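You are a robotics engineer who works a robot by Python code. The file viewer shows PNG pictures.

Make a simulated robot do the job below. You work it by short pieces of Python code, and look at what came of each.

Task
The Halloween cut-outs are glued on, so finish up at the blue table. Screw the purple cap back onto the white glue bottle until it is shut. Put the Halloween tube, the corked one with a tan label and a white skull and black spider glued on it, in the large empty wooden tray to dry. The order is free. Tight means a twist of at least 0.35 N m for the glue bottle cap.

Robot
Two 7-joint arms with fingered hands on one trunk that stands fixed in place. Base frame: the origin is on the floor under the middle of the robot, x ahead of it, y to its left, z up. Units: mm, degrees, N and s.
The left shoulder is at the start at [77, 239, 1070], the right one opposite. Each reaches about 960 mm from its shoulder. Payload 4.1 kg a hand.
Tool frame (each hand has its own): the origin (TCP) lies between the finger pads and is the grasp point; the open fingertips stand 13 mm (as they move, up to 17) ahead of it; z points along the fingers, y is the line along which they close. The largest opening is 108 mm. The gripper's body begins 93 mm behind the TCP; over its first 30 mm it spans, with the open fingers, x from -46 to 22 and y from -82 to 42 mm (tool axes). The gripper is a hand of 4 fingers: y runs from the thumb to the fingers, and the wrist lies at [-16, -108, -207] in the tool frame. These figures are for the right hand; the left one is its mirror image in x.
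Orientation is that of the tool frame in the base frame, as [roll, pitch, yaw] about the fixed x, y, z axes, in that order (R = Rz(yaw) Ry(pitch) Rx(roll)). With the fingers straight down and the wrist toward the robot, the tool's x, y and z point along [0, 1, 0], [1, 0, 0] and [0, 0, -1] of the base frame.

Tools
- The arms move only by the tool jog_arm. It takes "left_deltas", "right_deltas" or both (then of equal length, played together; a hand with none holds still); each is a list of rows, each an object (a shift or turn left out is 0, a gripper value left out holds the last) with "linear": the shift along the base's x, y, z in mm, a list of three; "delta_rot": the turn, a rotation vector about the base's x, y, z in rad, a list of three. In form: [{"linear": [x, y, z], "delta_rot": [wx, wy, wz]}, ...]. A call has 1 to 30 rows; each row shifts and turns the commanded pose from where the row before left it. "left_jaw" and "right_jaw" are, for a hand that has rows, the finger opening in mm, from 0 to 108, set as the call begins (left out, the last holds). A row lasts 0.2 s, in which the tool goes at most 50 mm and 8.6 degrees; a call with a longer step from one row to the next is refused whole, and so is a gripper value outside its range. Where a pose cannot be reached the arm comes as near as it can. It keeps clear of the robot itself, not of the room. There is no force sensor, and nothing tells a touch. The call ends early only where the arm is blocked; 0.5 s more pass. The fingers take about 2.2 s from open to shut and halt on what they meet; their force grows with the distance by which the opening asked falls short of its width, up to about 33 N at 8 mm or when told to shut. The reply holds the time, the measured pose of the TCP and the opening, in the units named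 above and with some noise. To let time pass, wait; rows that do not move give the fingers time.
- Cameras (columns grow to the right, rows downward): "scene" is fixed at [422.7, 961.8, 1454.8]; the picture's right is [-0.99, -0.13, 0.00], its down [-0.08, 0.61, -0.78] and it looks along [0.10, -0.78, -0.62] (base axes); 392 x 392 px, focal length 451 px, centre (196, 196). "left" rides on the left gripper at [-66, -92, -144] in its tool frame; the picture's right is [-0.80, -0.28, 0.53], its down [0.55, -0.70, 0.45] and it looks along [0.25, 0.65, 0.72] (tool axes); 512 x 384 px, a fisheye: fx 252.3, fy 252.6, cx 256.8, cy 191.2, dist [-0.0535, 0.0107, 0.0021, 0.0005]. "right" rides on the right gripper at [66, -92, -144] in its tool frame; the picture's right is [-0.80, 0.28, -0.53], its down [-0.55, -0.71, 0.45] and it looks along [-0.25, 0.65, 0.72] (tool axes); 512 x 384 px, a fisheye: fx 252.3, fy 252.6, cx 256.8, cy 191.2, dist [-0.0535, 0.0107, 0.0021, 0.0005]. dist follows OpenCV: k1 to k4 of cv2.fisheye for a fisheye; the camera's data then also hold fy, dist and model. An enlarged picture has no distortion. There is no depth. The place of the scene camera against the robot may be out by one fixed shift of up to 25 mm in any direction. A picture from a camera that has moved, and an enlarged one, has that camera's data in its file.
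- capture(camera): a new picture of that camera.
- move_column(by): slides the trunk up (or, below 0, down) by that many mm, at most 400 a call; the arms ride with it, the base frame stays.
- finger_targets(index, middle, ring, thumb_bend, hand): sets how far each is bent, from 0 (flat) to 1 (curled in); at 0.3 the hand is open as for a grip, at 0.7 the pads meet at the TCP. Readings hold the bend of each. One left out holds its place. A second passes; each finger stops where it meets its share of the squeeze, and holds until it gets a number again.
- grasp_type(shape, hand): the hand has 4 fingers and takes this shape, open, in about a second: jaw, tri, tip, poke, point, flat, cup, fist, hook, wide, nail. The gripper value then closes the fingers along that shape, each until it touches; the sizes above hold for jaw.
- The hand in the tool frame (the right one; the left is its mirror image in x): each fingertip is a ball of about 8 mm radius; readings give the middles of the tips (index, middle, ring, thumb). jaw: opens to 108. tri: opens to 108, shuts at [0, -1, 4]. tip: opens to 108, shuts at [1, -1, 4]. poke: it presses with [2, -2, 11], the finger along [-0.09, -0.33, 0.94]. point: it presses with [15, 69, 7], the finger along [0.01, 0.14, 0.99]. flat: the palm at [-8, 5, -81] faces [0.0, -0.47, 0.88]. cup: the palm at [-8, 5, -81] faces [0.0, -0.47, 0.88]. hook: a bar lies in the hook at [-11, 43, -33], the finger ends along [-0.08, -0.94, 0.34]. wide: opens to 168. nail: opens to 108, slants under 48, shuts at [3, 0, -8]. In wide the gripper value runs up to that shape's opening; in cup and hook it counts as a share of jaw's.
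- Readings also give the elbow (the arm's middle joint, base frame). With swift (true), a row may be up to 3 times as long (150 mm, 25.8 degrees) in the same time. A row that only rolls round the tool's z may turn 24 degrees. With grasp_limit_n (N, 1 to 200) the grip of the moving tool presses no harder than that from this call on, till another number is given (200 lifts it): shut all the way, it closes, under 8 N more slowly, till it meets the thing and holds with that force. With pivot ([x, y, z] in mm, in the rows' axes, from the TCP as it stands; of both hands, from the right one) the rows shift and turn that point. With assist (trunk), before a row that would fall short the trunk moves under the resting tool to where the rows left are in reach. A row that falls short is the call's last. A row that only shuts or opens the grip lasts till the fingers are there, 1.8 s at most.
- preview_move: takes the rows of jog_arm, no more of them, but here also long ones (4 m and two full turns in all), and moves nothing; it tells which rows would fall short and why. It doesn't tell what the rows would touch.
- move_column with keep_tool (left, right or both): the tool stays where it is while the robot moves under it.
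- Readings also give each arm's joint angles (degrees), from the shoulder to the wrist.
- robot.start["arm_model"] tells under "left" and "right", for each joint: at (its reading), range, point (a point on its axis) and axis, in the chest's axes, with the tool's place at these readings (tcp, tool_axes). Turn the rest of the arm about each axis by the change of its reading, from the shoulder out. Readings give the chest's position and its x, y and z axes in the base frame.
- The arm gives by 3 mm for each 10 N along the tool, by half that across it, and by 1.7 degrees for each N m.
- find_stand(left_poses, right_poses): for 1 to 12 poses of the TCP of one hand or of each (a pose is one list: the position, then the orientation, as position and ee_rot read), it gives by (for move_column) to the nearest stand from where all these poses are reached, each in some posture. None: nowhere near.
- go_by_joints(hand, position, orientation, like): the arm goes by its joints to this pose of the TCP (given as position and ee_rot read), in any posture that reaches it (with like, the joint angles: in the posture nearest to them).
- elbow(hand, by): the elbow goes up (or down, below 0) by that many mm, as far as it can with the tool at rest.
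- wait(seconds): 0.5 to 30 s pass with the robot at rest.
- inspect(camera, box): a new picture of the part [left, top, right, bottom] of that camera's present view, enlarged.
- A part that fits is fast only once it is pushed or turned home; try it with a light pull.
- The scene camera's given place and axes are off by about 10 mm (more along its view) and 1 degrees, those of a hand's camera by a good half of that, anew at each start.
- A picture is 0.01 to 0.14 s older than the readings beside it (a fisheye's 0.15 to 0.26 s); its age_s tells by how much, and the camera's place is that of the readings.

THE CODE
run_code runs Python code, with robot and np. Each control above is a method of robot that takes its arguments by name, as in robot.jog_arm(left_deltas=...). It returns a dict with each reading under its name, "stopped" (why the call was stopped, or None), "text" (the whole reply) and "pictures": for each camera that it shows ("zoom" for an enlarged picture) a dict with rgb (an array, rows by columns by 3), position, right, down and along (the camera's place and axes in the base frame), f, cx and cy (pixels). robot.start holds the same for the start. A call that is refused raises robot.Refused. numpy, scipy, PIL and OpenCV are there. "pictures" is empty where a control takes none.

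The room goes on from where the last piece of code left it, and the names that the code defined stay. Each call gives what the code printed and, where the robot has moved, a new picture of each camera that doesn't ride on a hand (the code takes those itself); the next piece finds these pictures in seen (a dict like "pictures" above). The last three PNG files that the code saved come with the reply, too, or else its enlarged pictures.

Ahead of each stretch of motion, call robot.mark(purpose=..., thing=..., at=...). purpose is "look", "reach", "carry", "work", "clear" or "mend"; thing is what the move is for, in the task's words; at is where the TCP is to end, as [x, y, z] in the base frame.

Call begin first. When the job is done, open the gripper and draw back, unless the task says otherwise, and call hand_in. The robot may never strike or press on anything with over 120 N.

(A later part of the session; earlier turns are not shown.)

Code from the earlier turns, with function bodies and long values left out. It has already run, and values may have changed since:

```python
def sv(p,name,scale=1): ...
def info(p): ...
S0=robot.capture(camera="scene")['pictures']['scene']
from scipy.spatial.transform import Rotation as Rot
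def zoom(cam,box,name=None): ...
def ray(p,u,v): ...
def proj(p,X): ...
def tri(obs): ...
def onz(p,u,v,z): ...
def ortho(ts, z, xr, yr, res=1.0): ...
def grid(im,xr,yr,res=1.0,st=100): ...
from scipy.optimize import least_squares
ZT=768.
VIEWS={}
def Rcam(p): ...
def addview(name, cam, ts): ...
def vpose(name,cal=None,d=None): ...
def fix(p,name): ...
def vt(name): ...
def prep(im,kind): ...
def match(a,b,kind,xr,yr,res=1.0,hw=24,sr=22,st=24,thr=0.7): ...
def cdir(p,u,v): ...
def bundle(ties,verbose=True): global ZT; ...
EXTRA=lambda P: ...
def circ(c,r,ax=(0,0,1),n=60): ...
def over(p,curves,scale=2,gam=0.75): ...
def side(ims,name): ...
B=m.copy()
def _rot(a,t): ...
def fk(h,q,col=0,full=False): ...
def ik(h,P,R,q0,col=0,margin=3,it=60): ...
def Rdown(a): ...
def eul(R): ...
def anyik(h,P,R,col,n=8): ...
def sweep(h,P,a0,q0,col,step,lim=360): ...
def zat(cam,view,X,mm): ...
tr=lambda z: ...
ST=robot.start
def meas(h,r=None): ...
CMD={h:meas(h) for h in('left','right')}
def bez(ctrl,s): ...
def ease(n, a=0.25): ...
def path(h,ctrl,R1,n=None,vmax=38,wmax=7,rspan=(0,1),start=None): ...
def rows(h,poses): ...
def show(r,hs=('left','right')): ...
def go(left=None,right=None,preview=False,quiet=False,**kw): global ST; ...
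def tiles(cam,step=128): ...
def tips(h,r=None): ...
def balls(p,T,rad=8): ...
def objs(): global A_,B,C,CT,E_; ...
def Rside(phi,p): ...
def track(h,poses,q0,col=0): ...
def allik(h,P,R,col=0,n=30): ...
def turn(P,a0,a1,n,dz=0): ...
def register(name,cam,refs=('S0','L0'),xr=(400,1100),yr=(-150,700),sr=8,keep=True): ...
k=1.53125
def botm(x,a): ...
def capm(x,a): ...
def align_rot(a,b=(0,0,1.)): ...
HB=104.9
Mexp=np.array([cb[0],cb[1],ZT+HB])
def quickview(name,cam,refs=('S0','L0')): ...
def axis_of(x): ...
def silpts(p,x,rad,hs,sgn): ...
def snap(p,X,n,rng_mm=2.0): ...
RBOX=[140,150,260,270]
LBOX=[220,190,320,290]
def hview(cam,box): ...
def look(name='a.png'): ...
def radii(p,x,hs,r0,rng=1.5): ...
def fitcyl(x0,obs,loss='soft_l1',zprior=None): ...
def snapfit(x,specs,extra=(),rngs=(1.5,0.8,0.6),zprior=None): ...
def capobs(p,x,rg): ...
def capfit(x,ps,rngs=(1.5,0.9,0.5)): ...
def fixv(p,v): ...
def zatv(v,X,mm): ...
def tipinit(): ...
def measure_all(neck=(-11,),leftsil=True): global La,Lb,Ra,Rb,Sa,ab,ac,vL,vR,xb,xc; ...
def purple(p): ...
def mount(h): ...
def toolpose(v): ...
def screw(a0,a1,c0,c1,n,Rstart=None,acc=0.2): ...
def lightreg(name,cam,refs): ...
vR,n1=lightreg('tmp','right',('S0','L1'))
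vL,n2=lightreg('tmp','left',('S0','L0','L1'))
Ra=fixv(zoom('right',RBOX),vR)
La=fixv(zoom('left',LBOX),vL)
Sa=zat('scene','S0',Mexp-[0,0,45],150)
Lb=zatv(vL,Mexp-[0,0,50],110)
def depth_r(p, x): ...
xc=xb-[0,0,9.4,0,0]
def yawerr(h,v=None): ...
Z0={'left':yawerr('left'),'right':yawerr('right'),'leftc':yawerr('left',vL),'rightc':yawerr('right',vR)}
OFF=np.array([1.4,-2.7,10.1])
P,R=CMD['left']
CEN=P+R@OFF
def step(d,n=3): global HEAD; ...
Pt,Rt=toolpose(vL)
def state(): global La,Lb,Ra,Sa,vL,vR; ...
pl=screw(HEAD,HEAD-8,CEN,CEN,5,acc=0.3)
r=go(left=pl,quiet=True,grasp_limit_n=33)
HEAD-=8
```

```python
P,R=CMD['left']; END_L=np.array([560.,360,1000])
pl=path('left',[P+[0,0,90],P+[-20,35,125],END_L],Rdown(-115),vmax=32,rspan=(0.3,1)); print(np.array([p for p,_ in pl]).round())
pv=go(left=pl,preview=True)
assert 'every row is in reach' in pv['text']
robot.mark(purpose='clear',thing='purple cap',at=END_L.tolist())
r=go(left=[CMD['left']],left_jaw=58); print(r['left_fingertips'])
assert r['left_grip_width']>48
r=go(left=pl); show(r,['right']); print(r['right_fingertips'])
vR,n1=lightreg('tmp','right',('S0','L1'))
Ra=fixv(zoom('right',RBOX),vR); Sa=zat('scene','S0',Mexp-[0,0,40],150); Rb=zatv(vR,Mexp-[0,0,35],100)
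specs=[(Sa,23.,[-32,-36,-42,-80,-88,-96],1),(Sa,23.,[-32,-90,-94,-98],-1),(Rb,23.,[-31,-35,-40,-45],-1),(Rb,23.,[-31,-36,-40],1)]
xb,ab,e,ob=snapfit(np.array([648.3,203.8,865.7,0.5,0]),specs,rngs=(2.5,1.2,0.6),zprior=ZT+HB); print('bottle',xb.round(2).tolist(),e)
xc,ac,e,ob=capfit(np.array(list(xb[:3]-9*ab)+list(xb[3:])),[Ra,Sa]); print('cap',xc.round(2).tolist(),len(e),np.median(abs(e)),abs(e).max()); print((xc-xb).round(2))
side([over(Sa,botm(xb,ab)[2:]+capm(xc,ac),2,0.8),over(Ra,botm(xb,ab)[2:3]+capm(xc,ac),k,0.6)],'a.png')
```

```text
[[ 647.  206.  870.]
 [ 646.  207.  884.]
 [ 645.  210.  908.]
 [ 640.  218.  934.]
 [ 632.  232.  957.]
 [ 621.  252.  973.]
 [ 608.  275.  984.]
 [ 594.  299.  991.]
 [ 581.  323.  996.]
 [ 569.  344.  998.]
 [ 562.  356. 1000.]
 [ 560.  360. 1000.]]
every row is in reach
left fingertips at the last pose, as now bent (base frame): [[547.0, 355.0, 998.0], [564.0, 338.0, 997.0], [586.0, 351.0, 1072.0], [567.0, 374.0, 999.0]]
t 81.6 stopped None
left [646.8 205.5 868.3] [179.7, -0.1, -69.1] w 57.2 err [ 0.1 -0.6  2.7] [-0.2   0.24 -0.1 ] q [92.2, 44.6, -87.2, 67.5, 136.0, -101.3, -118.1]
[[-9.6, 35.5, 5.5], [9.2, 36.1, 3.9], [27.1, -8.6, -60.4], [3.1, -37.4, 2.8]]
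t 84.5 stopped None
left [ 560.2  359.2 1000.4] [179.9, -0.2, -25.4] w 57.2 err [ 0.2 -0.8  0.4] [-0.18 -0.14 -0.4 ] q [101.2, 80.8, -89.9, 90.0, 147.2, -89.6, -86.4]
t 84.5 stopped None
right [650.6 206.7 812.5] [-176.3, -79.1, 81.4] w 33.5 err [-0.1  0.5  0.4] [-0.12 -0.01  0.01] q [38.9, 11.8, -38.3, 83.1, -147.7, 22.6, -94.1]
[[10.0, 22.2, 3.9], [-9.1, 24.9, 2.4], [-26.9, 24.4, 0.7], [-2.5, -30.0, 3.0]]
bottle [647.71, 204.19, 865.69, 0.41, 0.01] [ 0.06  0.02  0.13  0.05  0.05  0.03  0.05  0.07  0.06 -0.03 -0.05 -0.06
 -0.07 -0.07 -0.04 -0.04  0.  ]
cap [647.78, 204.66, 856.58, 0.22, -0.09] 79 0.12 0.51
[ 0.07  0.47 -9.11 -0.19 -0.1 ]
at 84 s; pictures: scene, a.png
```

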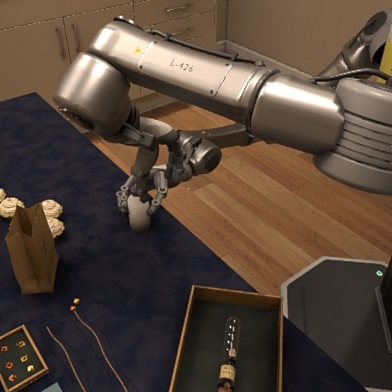

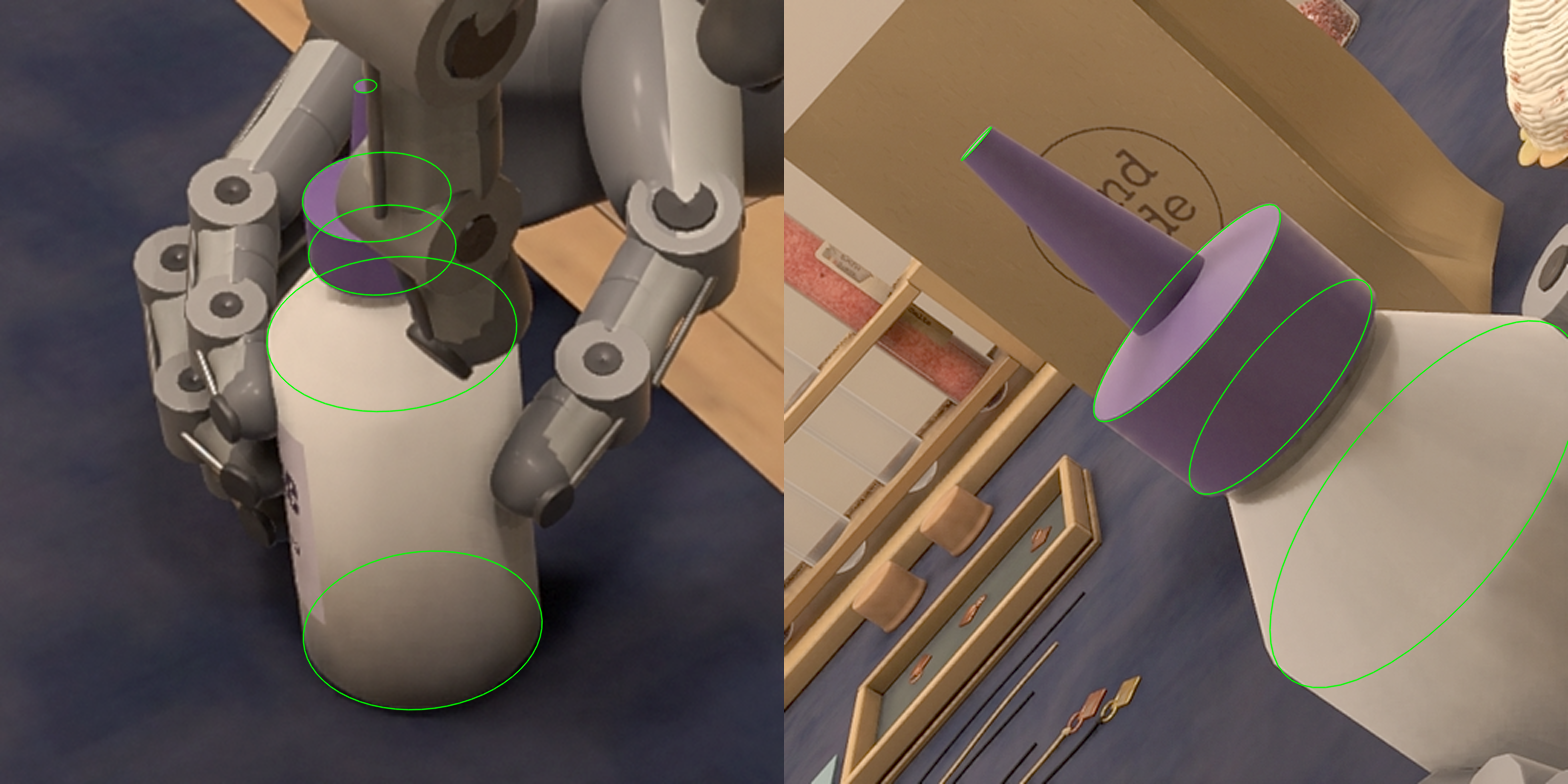

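```python
P,R=CMD['right']; Qz=Rot.from_euler('z',-23,degrees=True).as_matrix()
ax0=np.array([xb[0],xb[1],P[2]]); axn=np.array([B[0]-1.0,B[1],P[2]])
Pn=axn+Qz@(P-ax0)+[0,0,-0.3]; Rn=Qz@R; print(Pn)
pr=path('right',[P+[5,-3,26],[780,115,P[2]+16],Pn+[-12,8,24],Pn+[0,0,14],Pn],Rn,vmax=24,rspan=(0.05,.9)); print(len(pr)); print(np.array([p for p,_ in pr]).round(1))
pv=go(right=pr,preview=True)
```

```text
[908.75430868  30.61840246 811.84622044]
18
[[651.6 205.6 814.5]
 [656.9 202.  819.1]
 [667.2 194.8 823. ]
 [682.2 184.4 826. ]
 [701.7 170.9 828.1]
 [721.3 157.4 829.4]
 [740.9 143.9 830.3]
 [760.5 130.5 830.7]
 [780.2 117.  831. ]
 [799.9 103.7 830.9]
 [819.6  90.3 830.7]
 [839.3  77.  830.2]
 [859.1  63.7 829.2]
 [878.8  50.5 827.4]
 [894.   40.4 824.7]
 [904.4  33.5 820.4]
 [908.5  30.8 814.5]
 [908.8  30.6 811.8]]
every row is in reach
right fingertips at the last pose, as now bent (base frame): [[932.0, 25.0, 821.0], [933.0, 20.0, 803.0], [930.0, 15.0, 786.0], [885.0, 47.0, 810.0]]
at 84 s; pictures: scene
```

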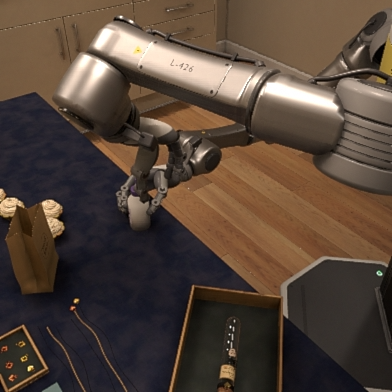

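```python
robot.mark(purpose='carry',thing='white glue bottle',at=Pn.tolist())
r=go(right=pr); print(r['right_fingertips'])
def lightreg2(cam,refs,xr,yr):
    import io,contextlib
    name='tmp'
    with contextlib.redirect_stdout(io.StringIO()):
        addview(name,cam,tiles(cam)); T=[]
        for b_ in refs: T+=match(name,b_,'table',xr,yr,1.0,sr=7)
    da=np.array([t[3] for t in T]); Pb=[]
    for t in T:
        o,R=vpose(t[1]); w=R@t[4]; Pb.append(o+w*(ZT-o[2])/w[2])
    Pb=np.array(Pb)
    def res(d):
        o,R=vpose(name,d=d); w=da@R.T; e=(o+w*((ZT-o[2])/w[:,2])[:,None]-Pb)[:,:2]
        return np.concatenate([e.ravel()/0.4,d/np.array([.7,.7,.7,.1,.1,.1])])
    s=least_squares(res,np.zeros(6),loss='soft_l1'); VIEWS[name]['d']=s.x; return VIEWS.pop(name),len(T)
v2,n=lightreg2('right',('S0','R0','L6'),(700,1300),(-350,300)); print(n)
Ra2=fixv(zoom('right',RBOX),v2); Rb2=zatv(v2,B-[0,0,35],100)
# the bottle's pose carried along with the camera, as a first guess
T1=(Ra['position'],np.stack([Ra['right'],Ra['down'],Ra['along']],1)); T2=(Ra2['position'],np.stack([Ra2['right'],Ra2['down'],Ra2['along']],1))
Rr=T2[1]@T1[1].T; m2=T2[0]+Rr@(xb[:3]-T1[0]); a2=Rr@ab; print('mouth',m2.round(1),'axis',a2.round(3),'base z',(m2-HB*a2).round(1),ZT)
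x2=np.array(list(m2)+[0,0]); x2c=np.array(list(m2-9.1*a2)+[0,0])
side([over(Rb2,botm(x2,a2)[2:]+capm(x2c,a2),k,0.7),over(robot.capture(camera='right')['pictures']['right'],[],2,0.8)],'a.png')
```

```text
t 88.6 stopped None
right [912.2  31.6 813.4] [-175.5, -79.4, 57.8] w 33.5 err [3.4 1.  1.6] [0.22 0.01 0.2 ] q [62.6, 18.7, -49.9, 37.0, -134.7, -0.4, -82.0]
[[9.2, 22.0, 3.8], [-9.8, 24.9, 4.3], [-26.9, 24.4, 0.7], [-1.7, -30.6, 2.5]]
206
mouth [906.5  30.8 865.6] axis [-0.003 -0.014  1.   ] base z [906.8  32.3 760.7] 760.7925940426909
at 89 s; pictures: scene, a.png
```

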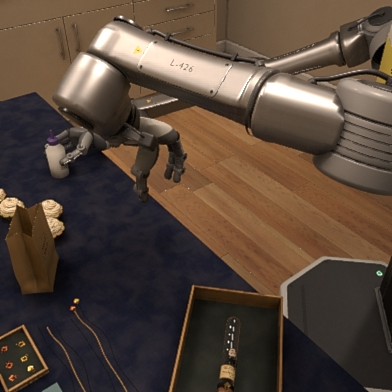

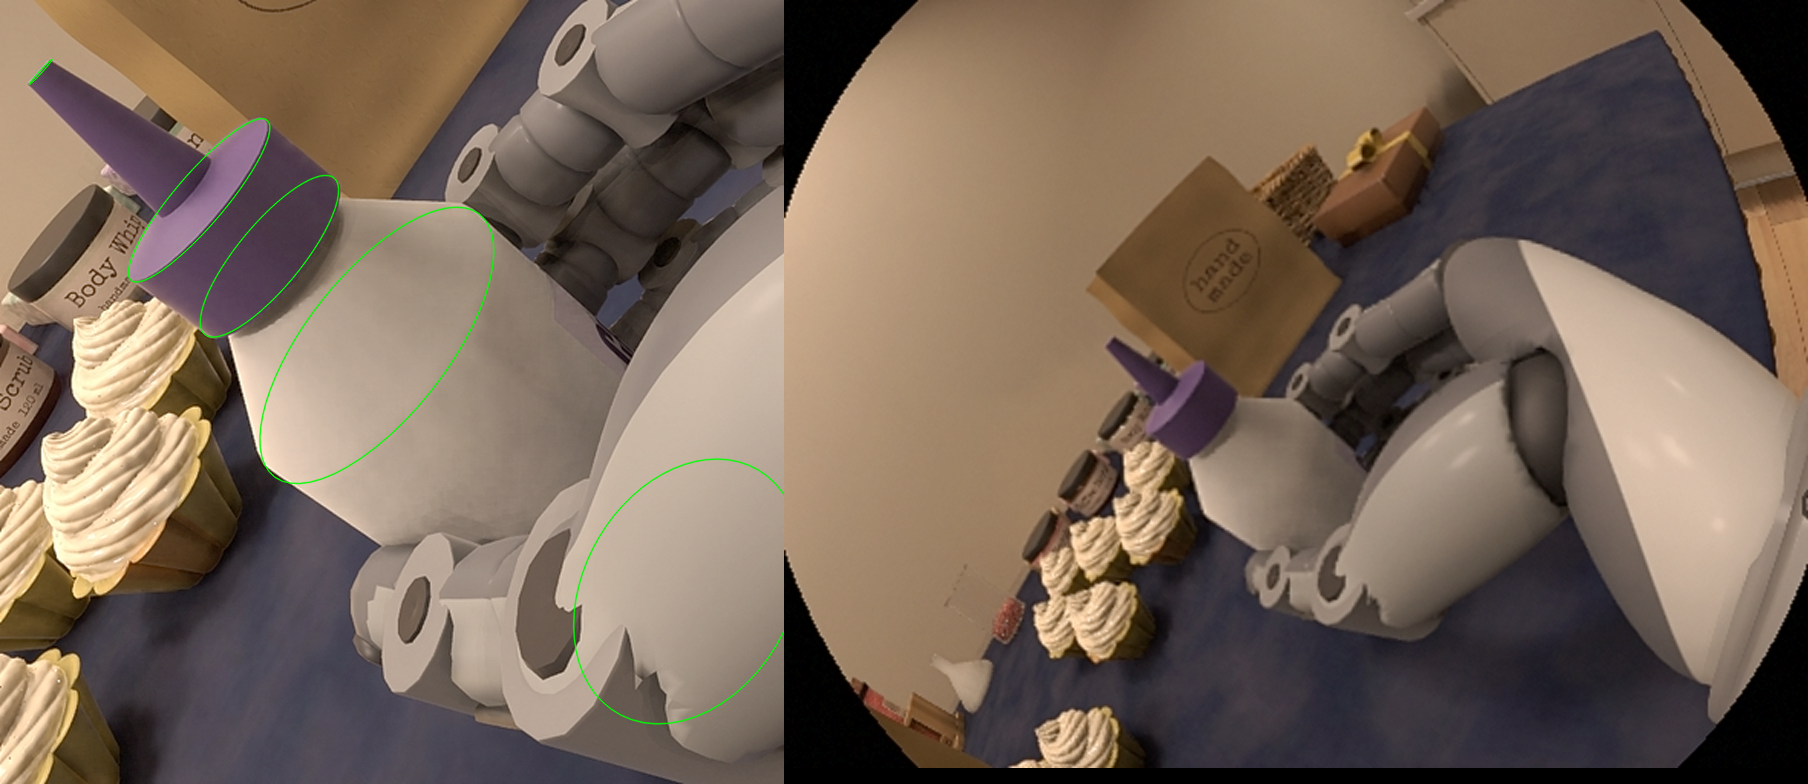

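```python
P,R=CMD['right']; END_R=P-150*R[:,2]+[-30,0,55]
pr=path('right',[P-70*R[:,2],P-115*R[:,2]+[0,0,10],END_R],R,vmax=28); print(np.array([p for p,_ in pr]).round())
pv=go(right=pr,preview=True)
assert 'every row is in reach' in pv['text']
robot.mark(purpose='clear',thing='white glue bottle',at=END_R.tolist())
r=go(right=[CMD['right']],right_jaw=82); print(r['right_fingertips'])
assert r['right_grip_width']>70
r=go(right=pr); show(r,['left'])
a=zat('scene','S0',B-[0,0,35],190); b=zat('scene','S0',[420,500,775],260)
side([over(a,[circ([B[0],B[1],ZT],23)],2,0.8),over(b,[],2,0.8)],'a.png')
side([over(robot.capture(camera='right')['pictures']['right'],[],1.6,0.8),over(robot.capture(camera='left')['pictures']['left'],[],1.6,0.8)],'b.png')
Sf=robot.capture(camera='scene')['pictures']['scene']
side([over(S0,[],2,1),over(Sf,[],2,1)],'c.png')
```

```text
[[ 906.   25.  813.]
 [ 897.    9.  817.]
 [ 884.  -14.  824.]
 [ 871.  -37.  834.]
 [ 856.  -57.  846.]
 [ 841.  -74.  861.]
 [ 825.  -89.  878.]
 [ 814.  -97.  891.]
 [ 810. -100.  895.]]
every row is in reach
right fingertips at the last pose, as now bent (base frame): [[834.0, -105.0, 904.0], [834.0, -110.0, 885.0], [831.0, -116.0, 869.0], [786.0, -83.0, 894.0]]
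t 90.9 stopped None
right [908.5  30.8 812.7] [-175.1, -79.3, 57.2] w 82.1 err [-0.3  0.2  0.9] [ 0.18  0.12 -0.01] q [62.0, 18.7, -48.8, 37.7, -135.0, 0.1, -83.0]
[[9.5, 47.8, 4.1], [-10.0, 49.2, 4.3], [-26.9, 48.6, -0.1], [-5.9, -49.6, 2.4]]
t 93.9 stopped None
right [ 809.8 -100.2  894.7] [-174.9, -79.3, 57.0] w 82.1 err [-0.1 -0.5 -0.1] [ 0.2   0.16 -0.01] q [41.4, 36.7, -25.6, 82.4, -138.9, 24.6, -87.0]
t 93.9 stopped None
left [ 559.8  359.1 1000.2] [179.9, -0.2, -25.4] w 57.2 err [-0.2 -0.9  0.2] [-0.18 -0.14 -0.4 ] q [101.2, 81.0, -89.8, 90.2, 147.2, -89.6, -86.5]
at 94 s; pictures: scene, a.png, b.png, c.png
```

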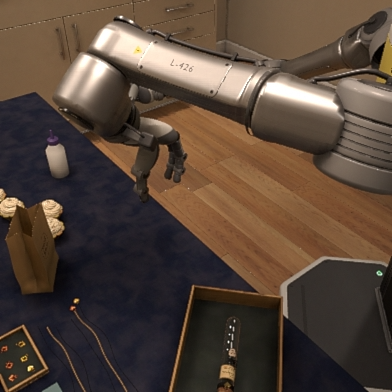

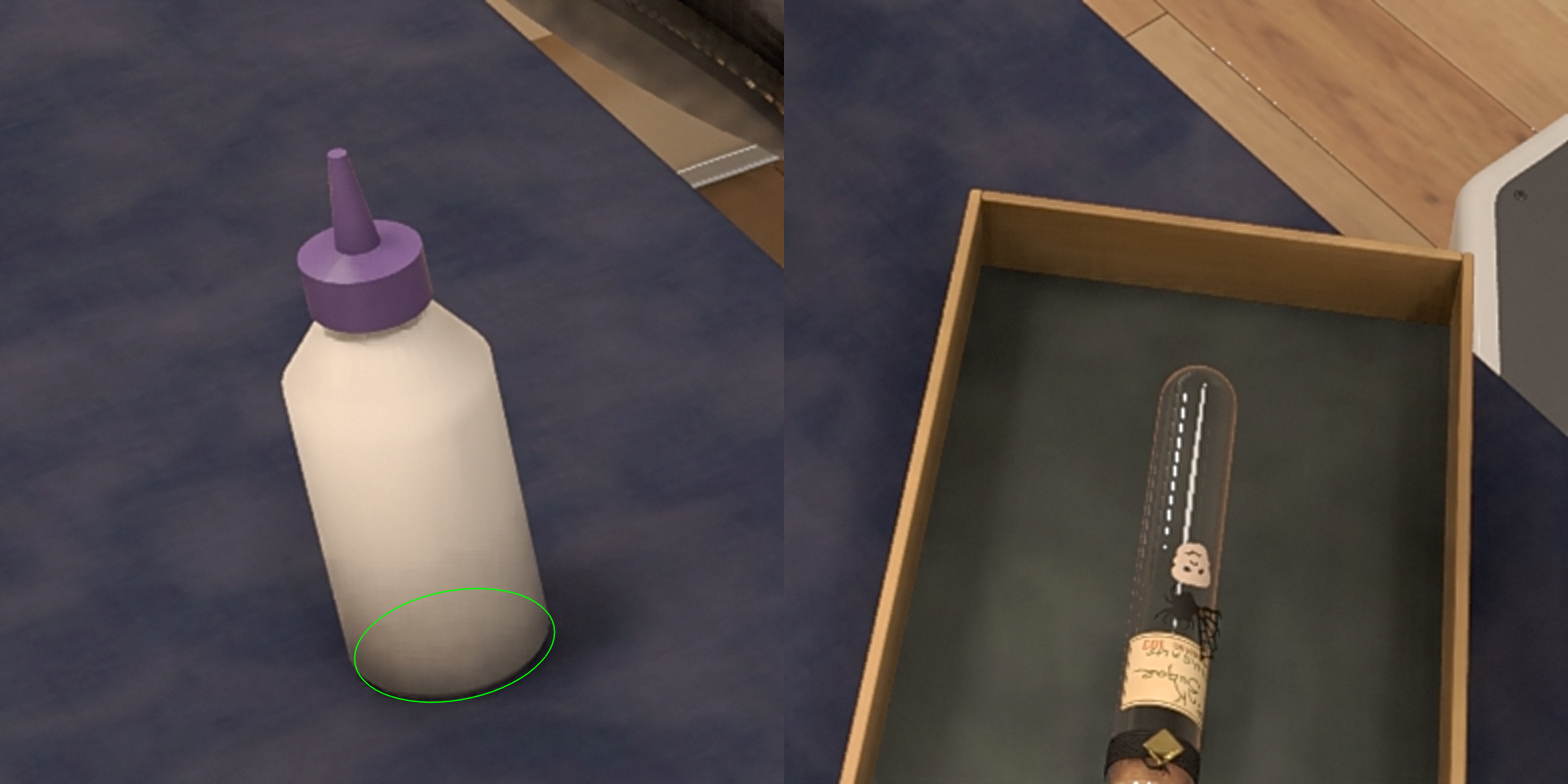

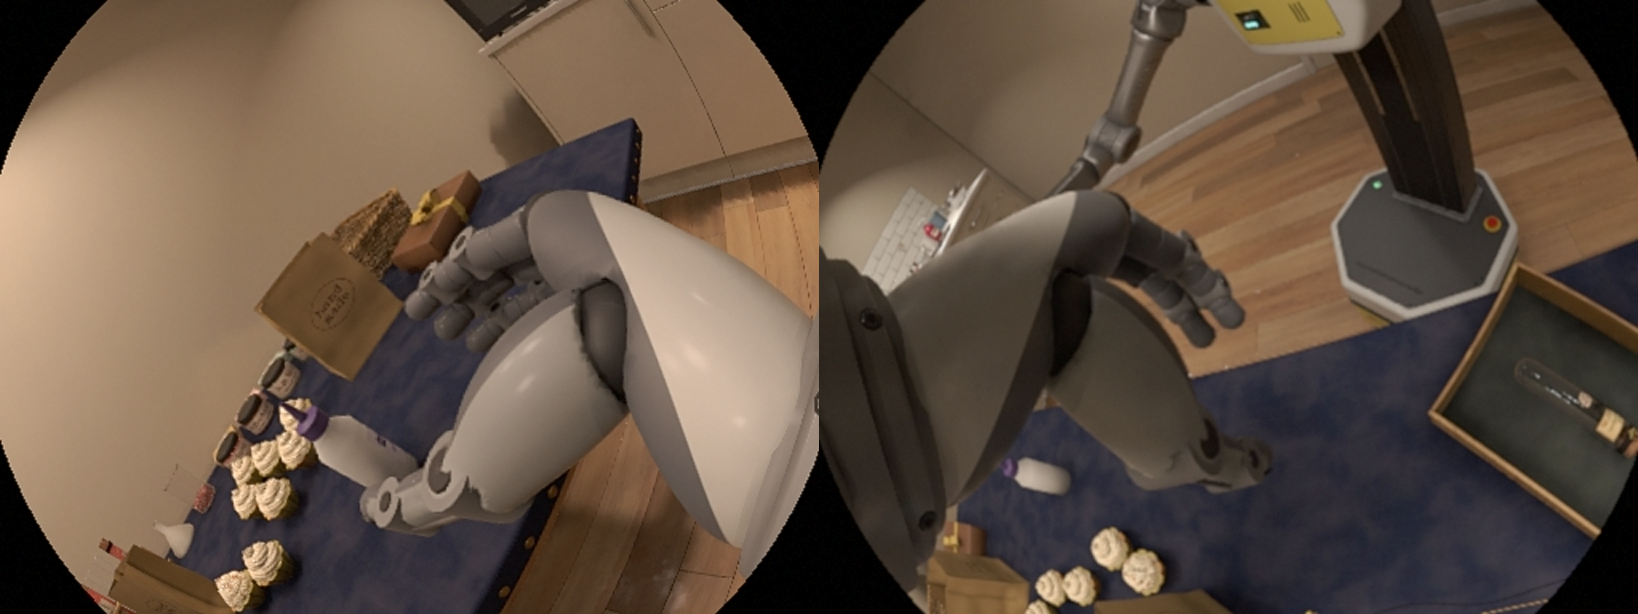

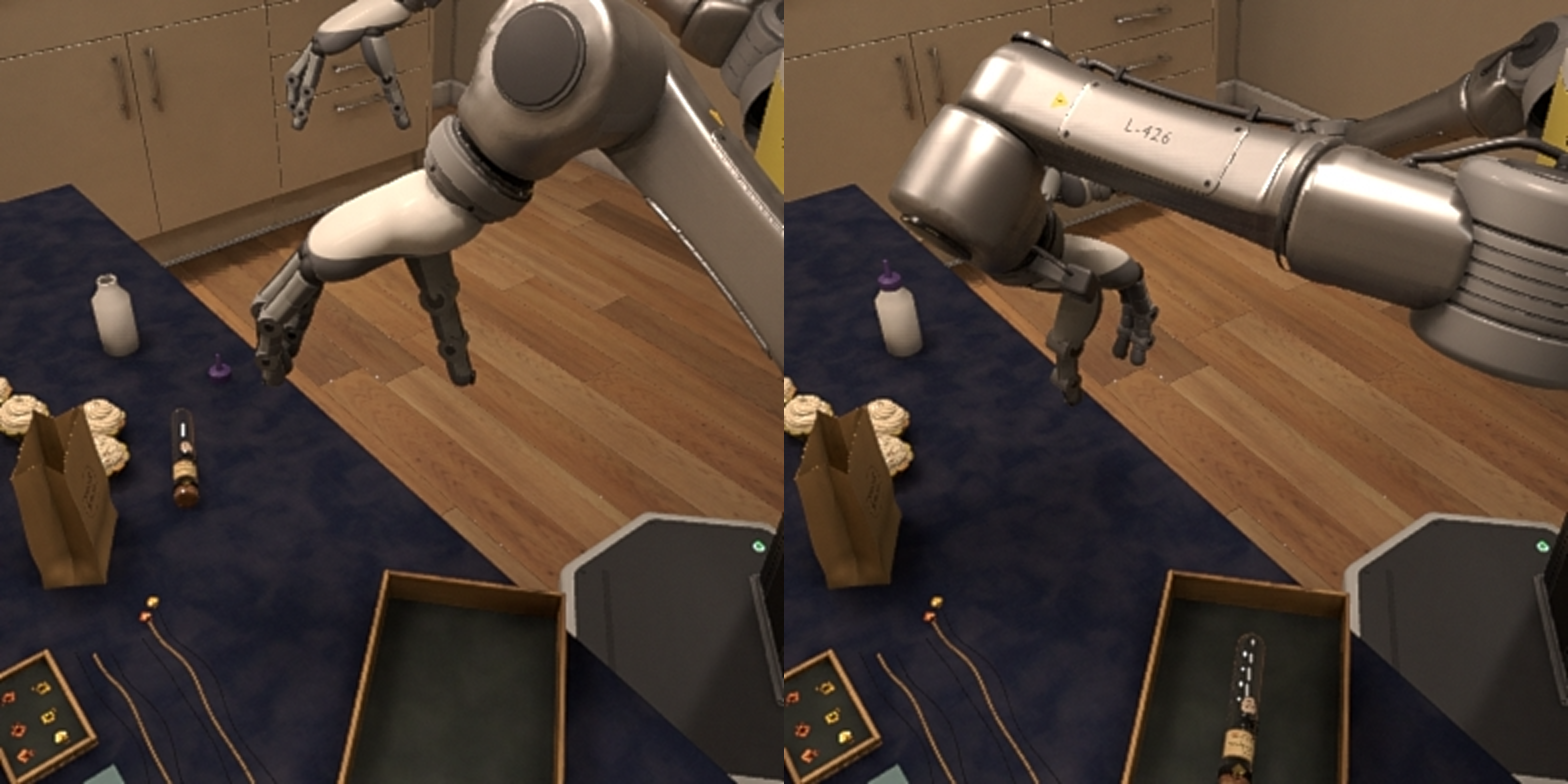

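Request:
hand_in()

```text
Handed in.
```

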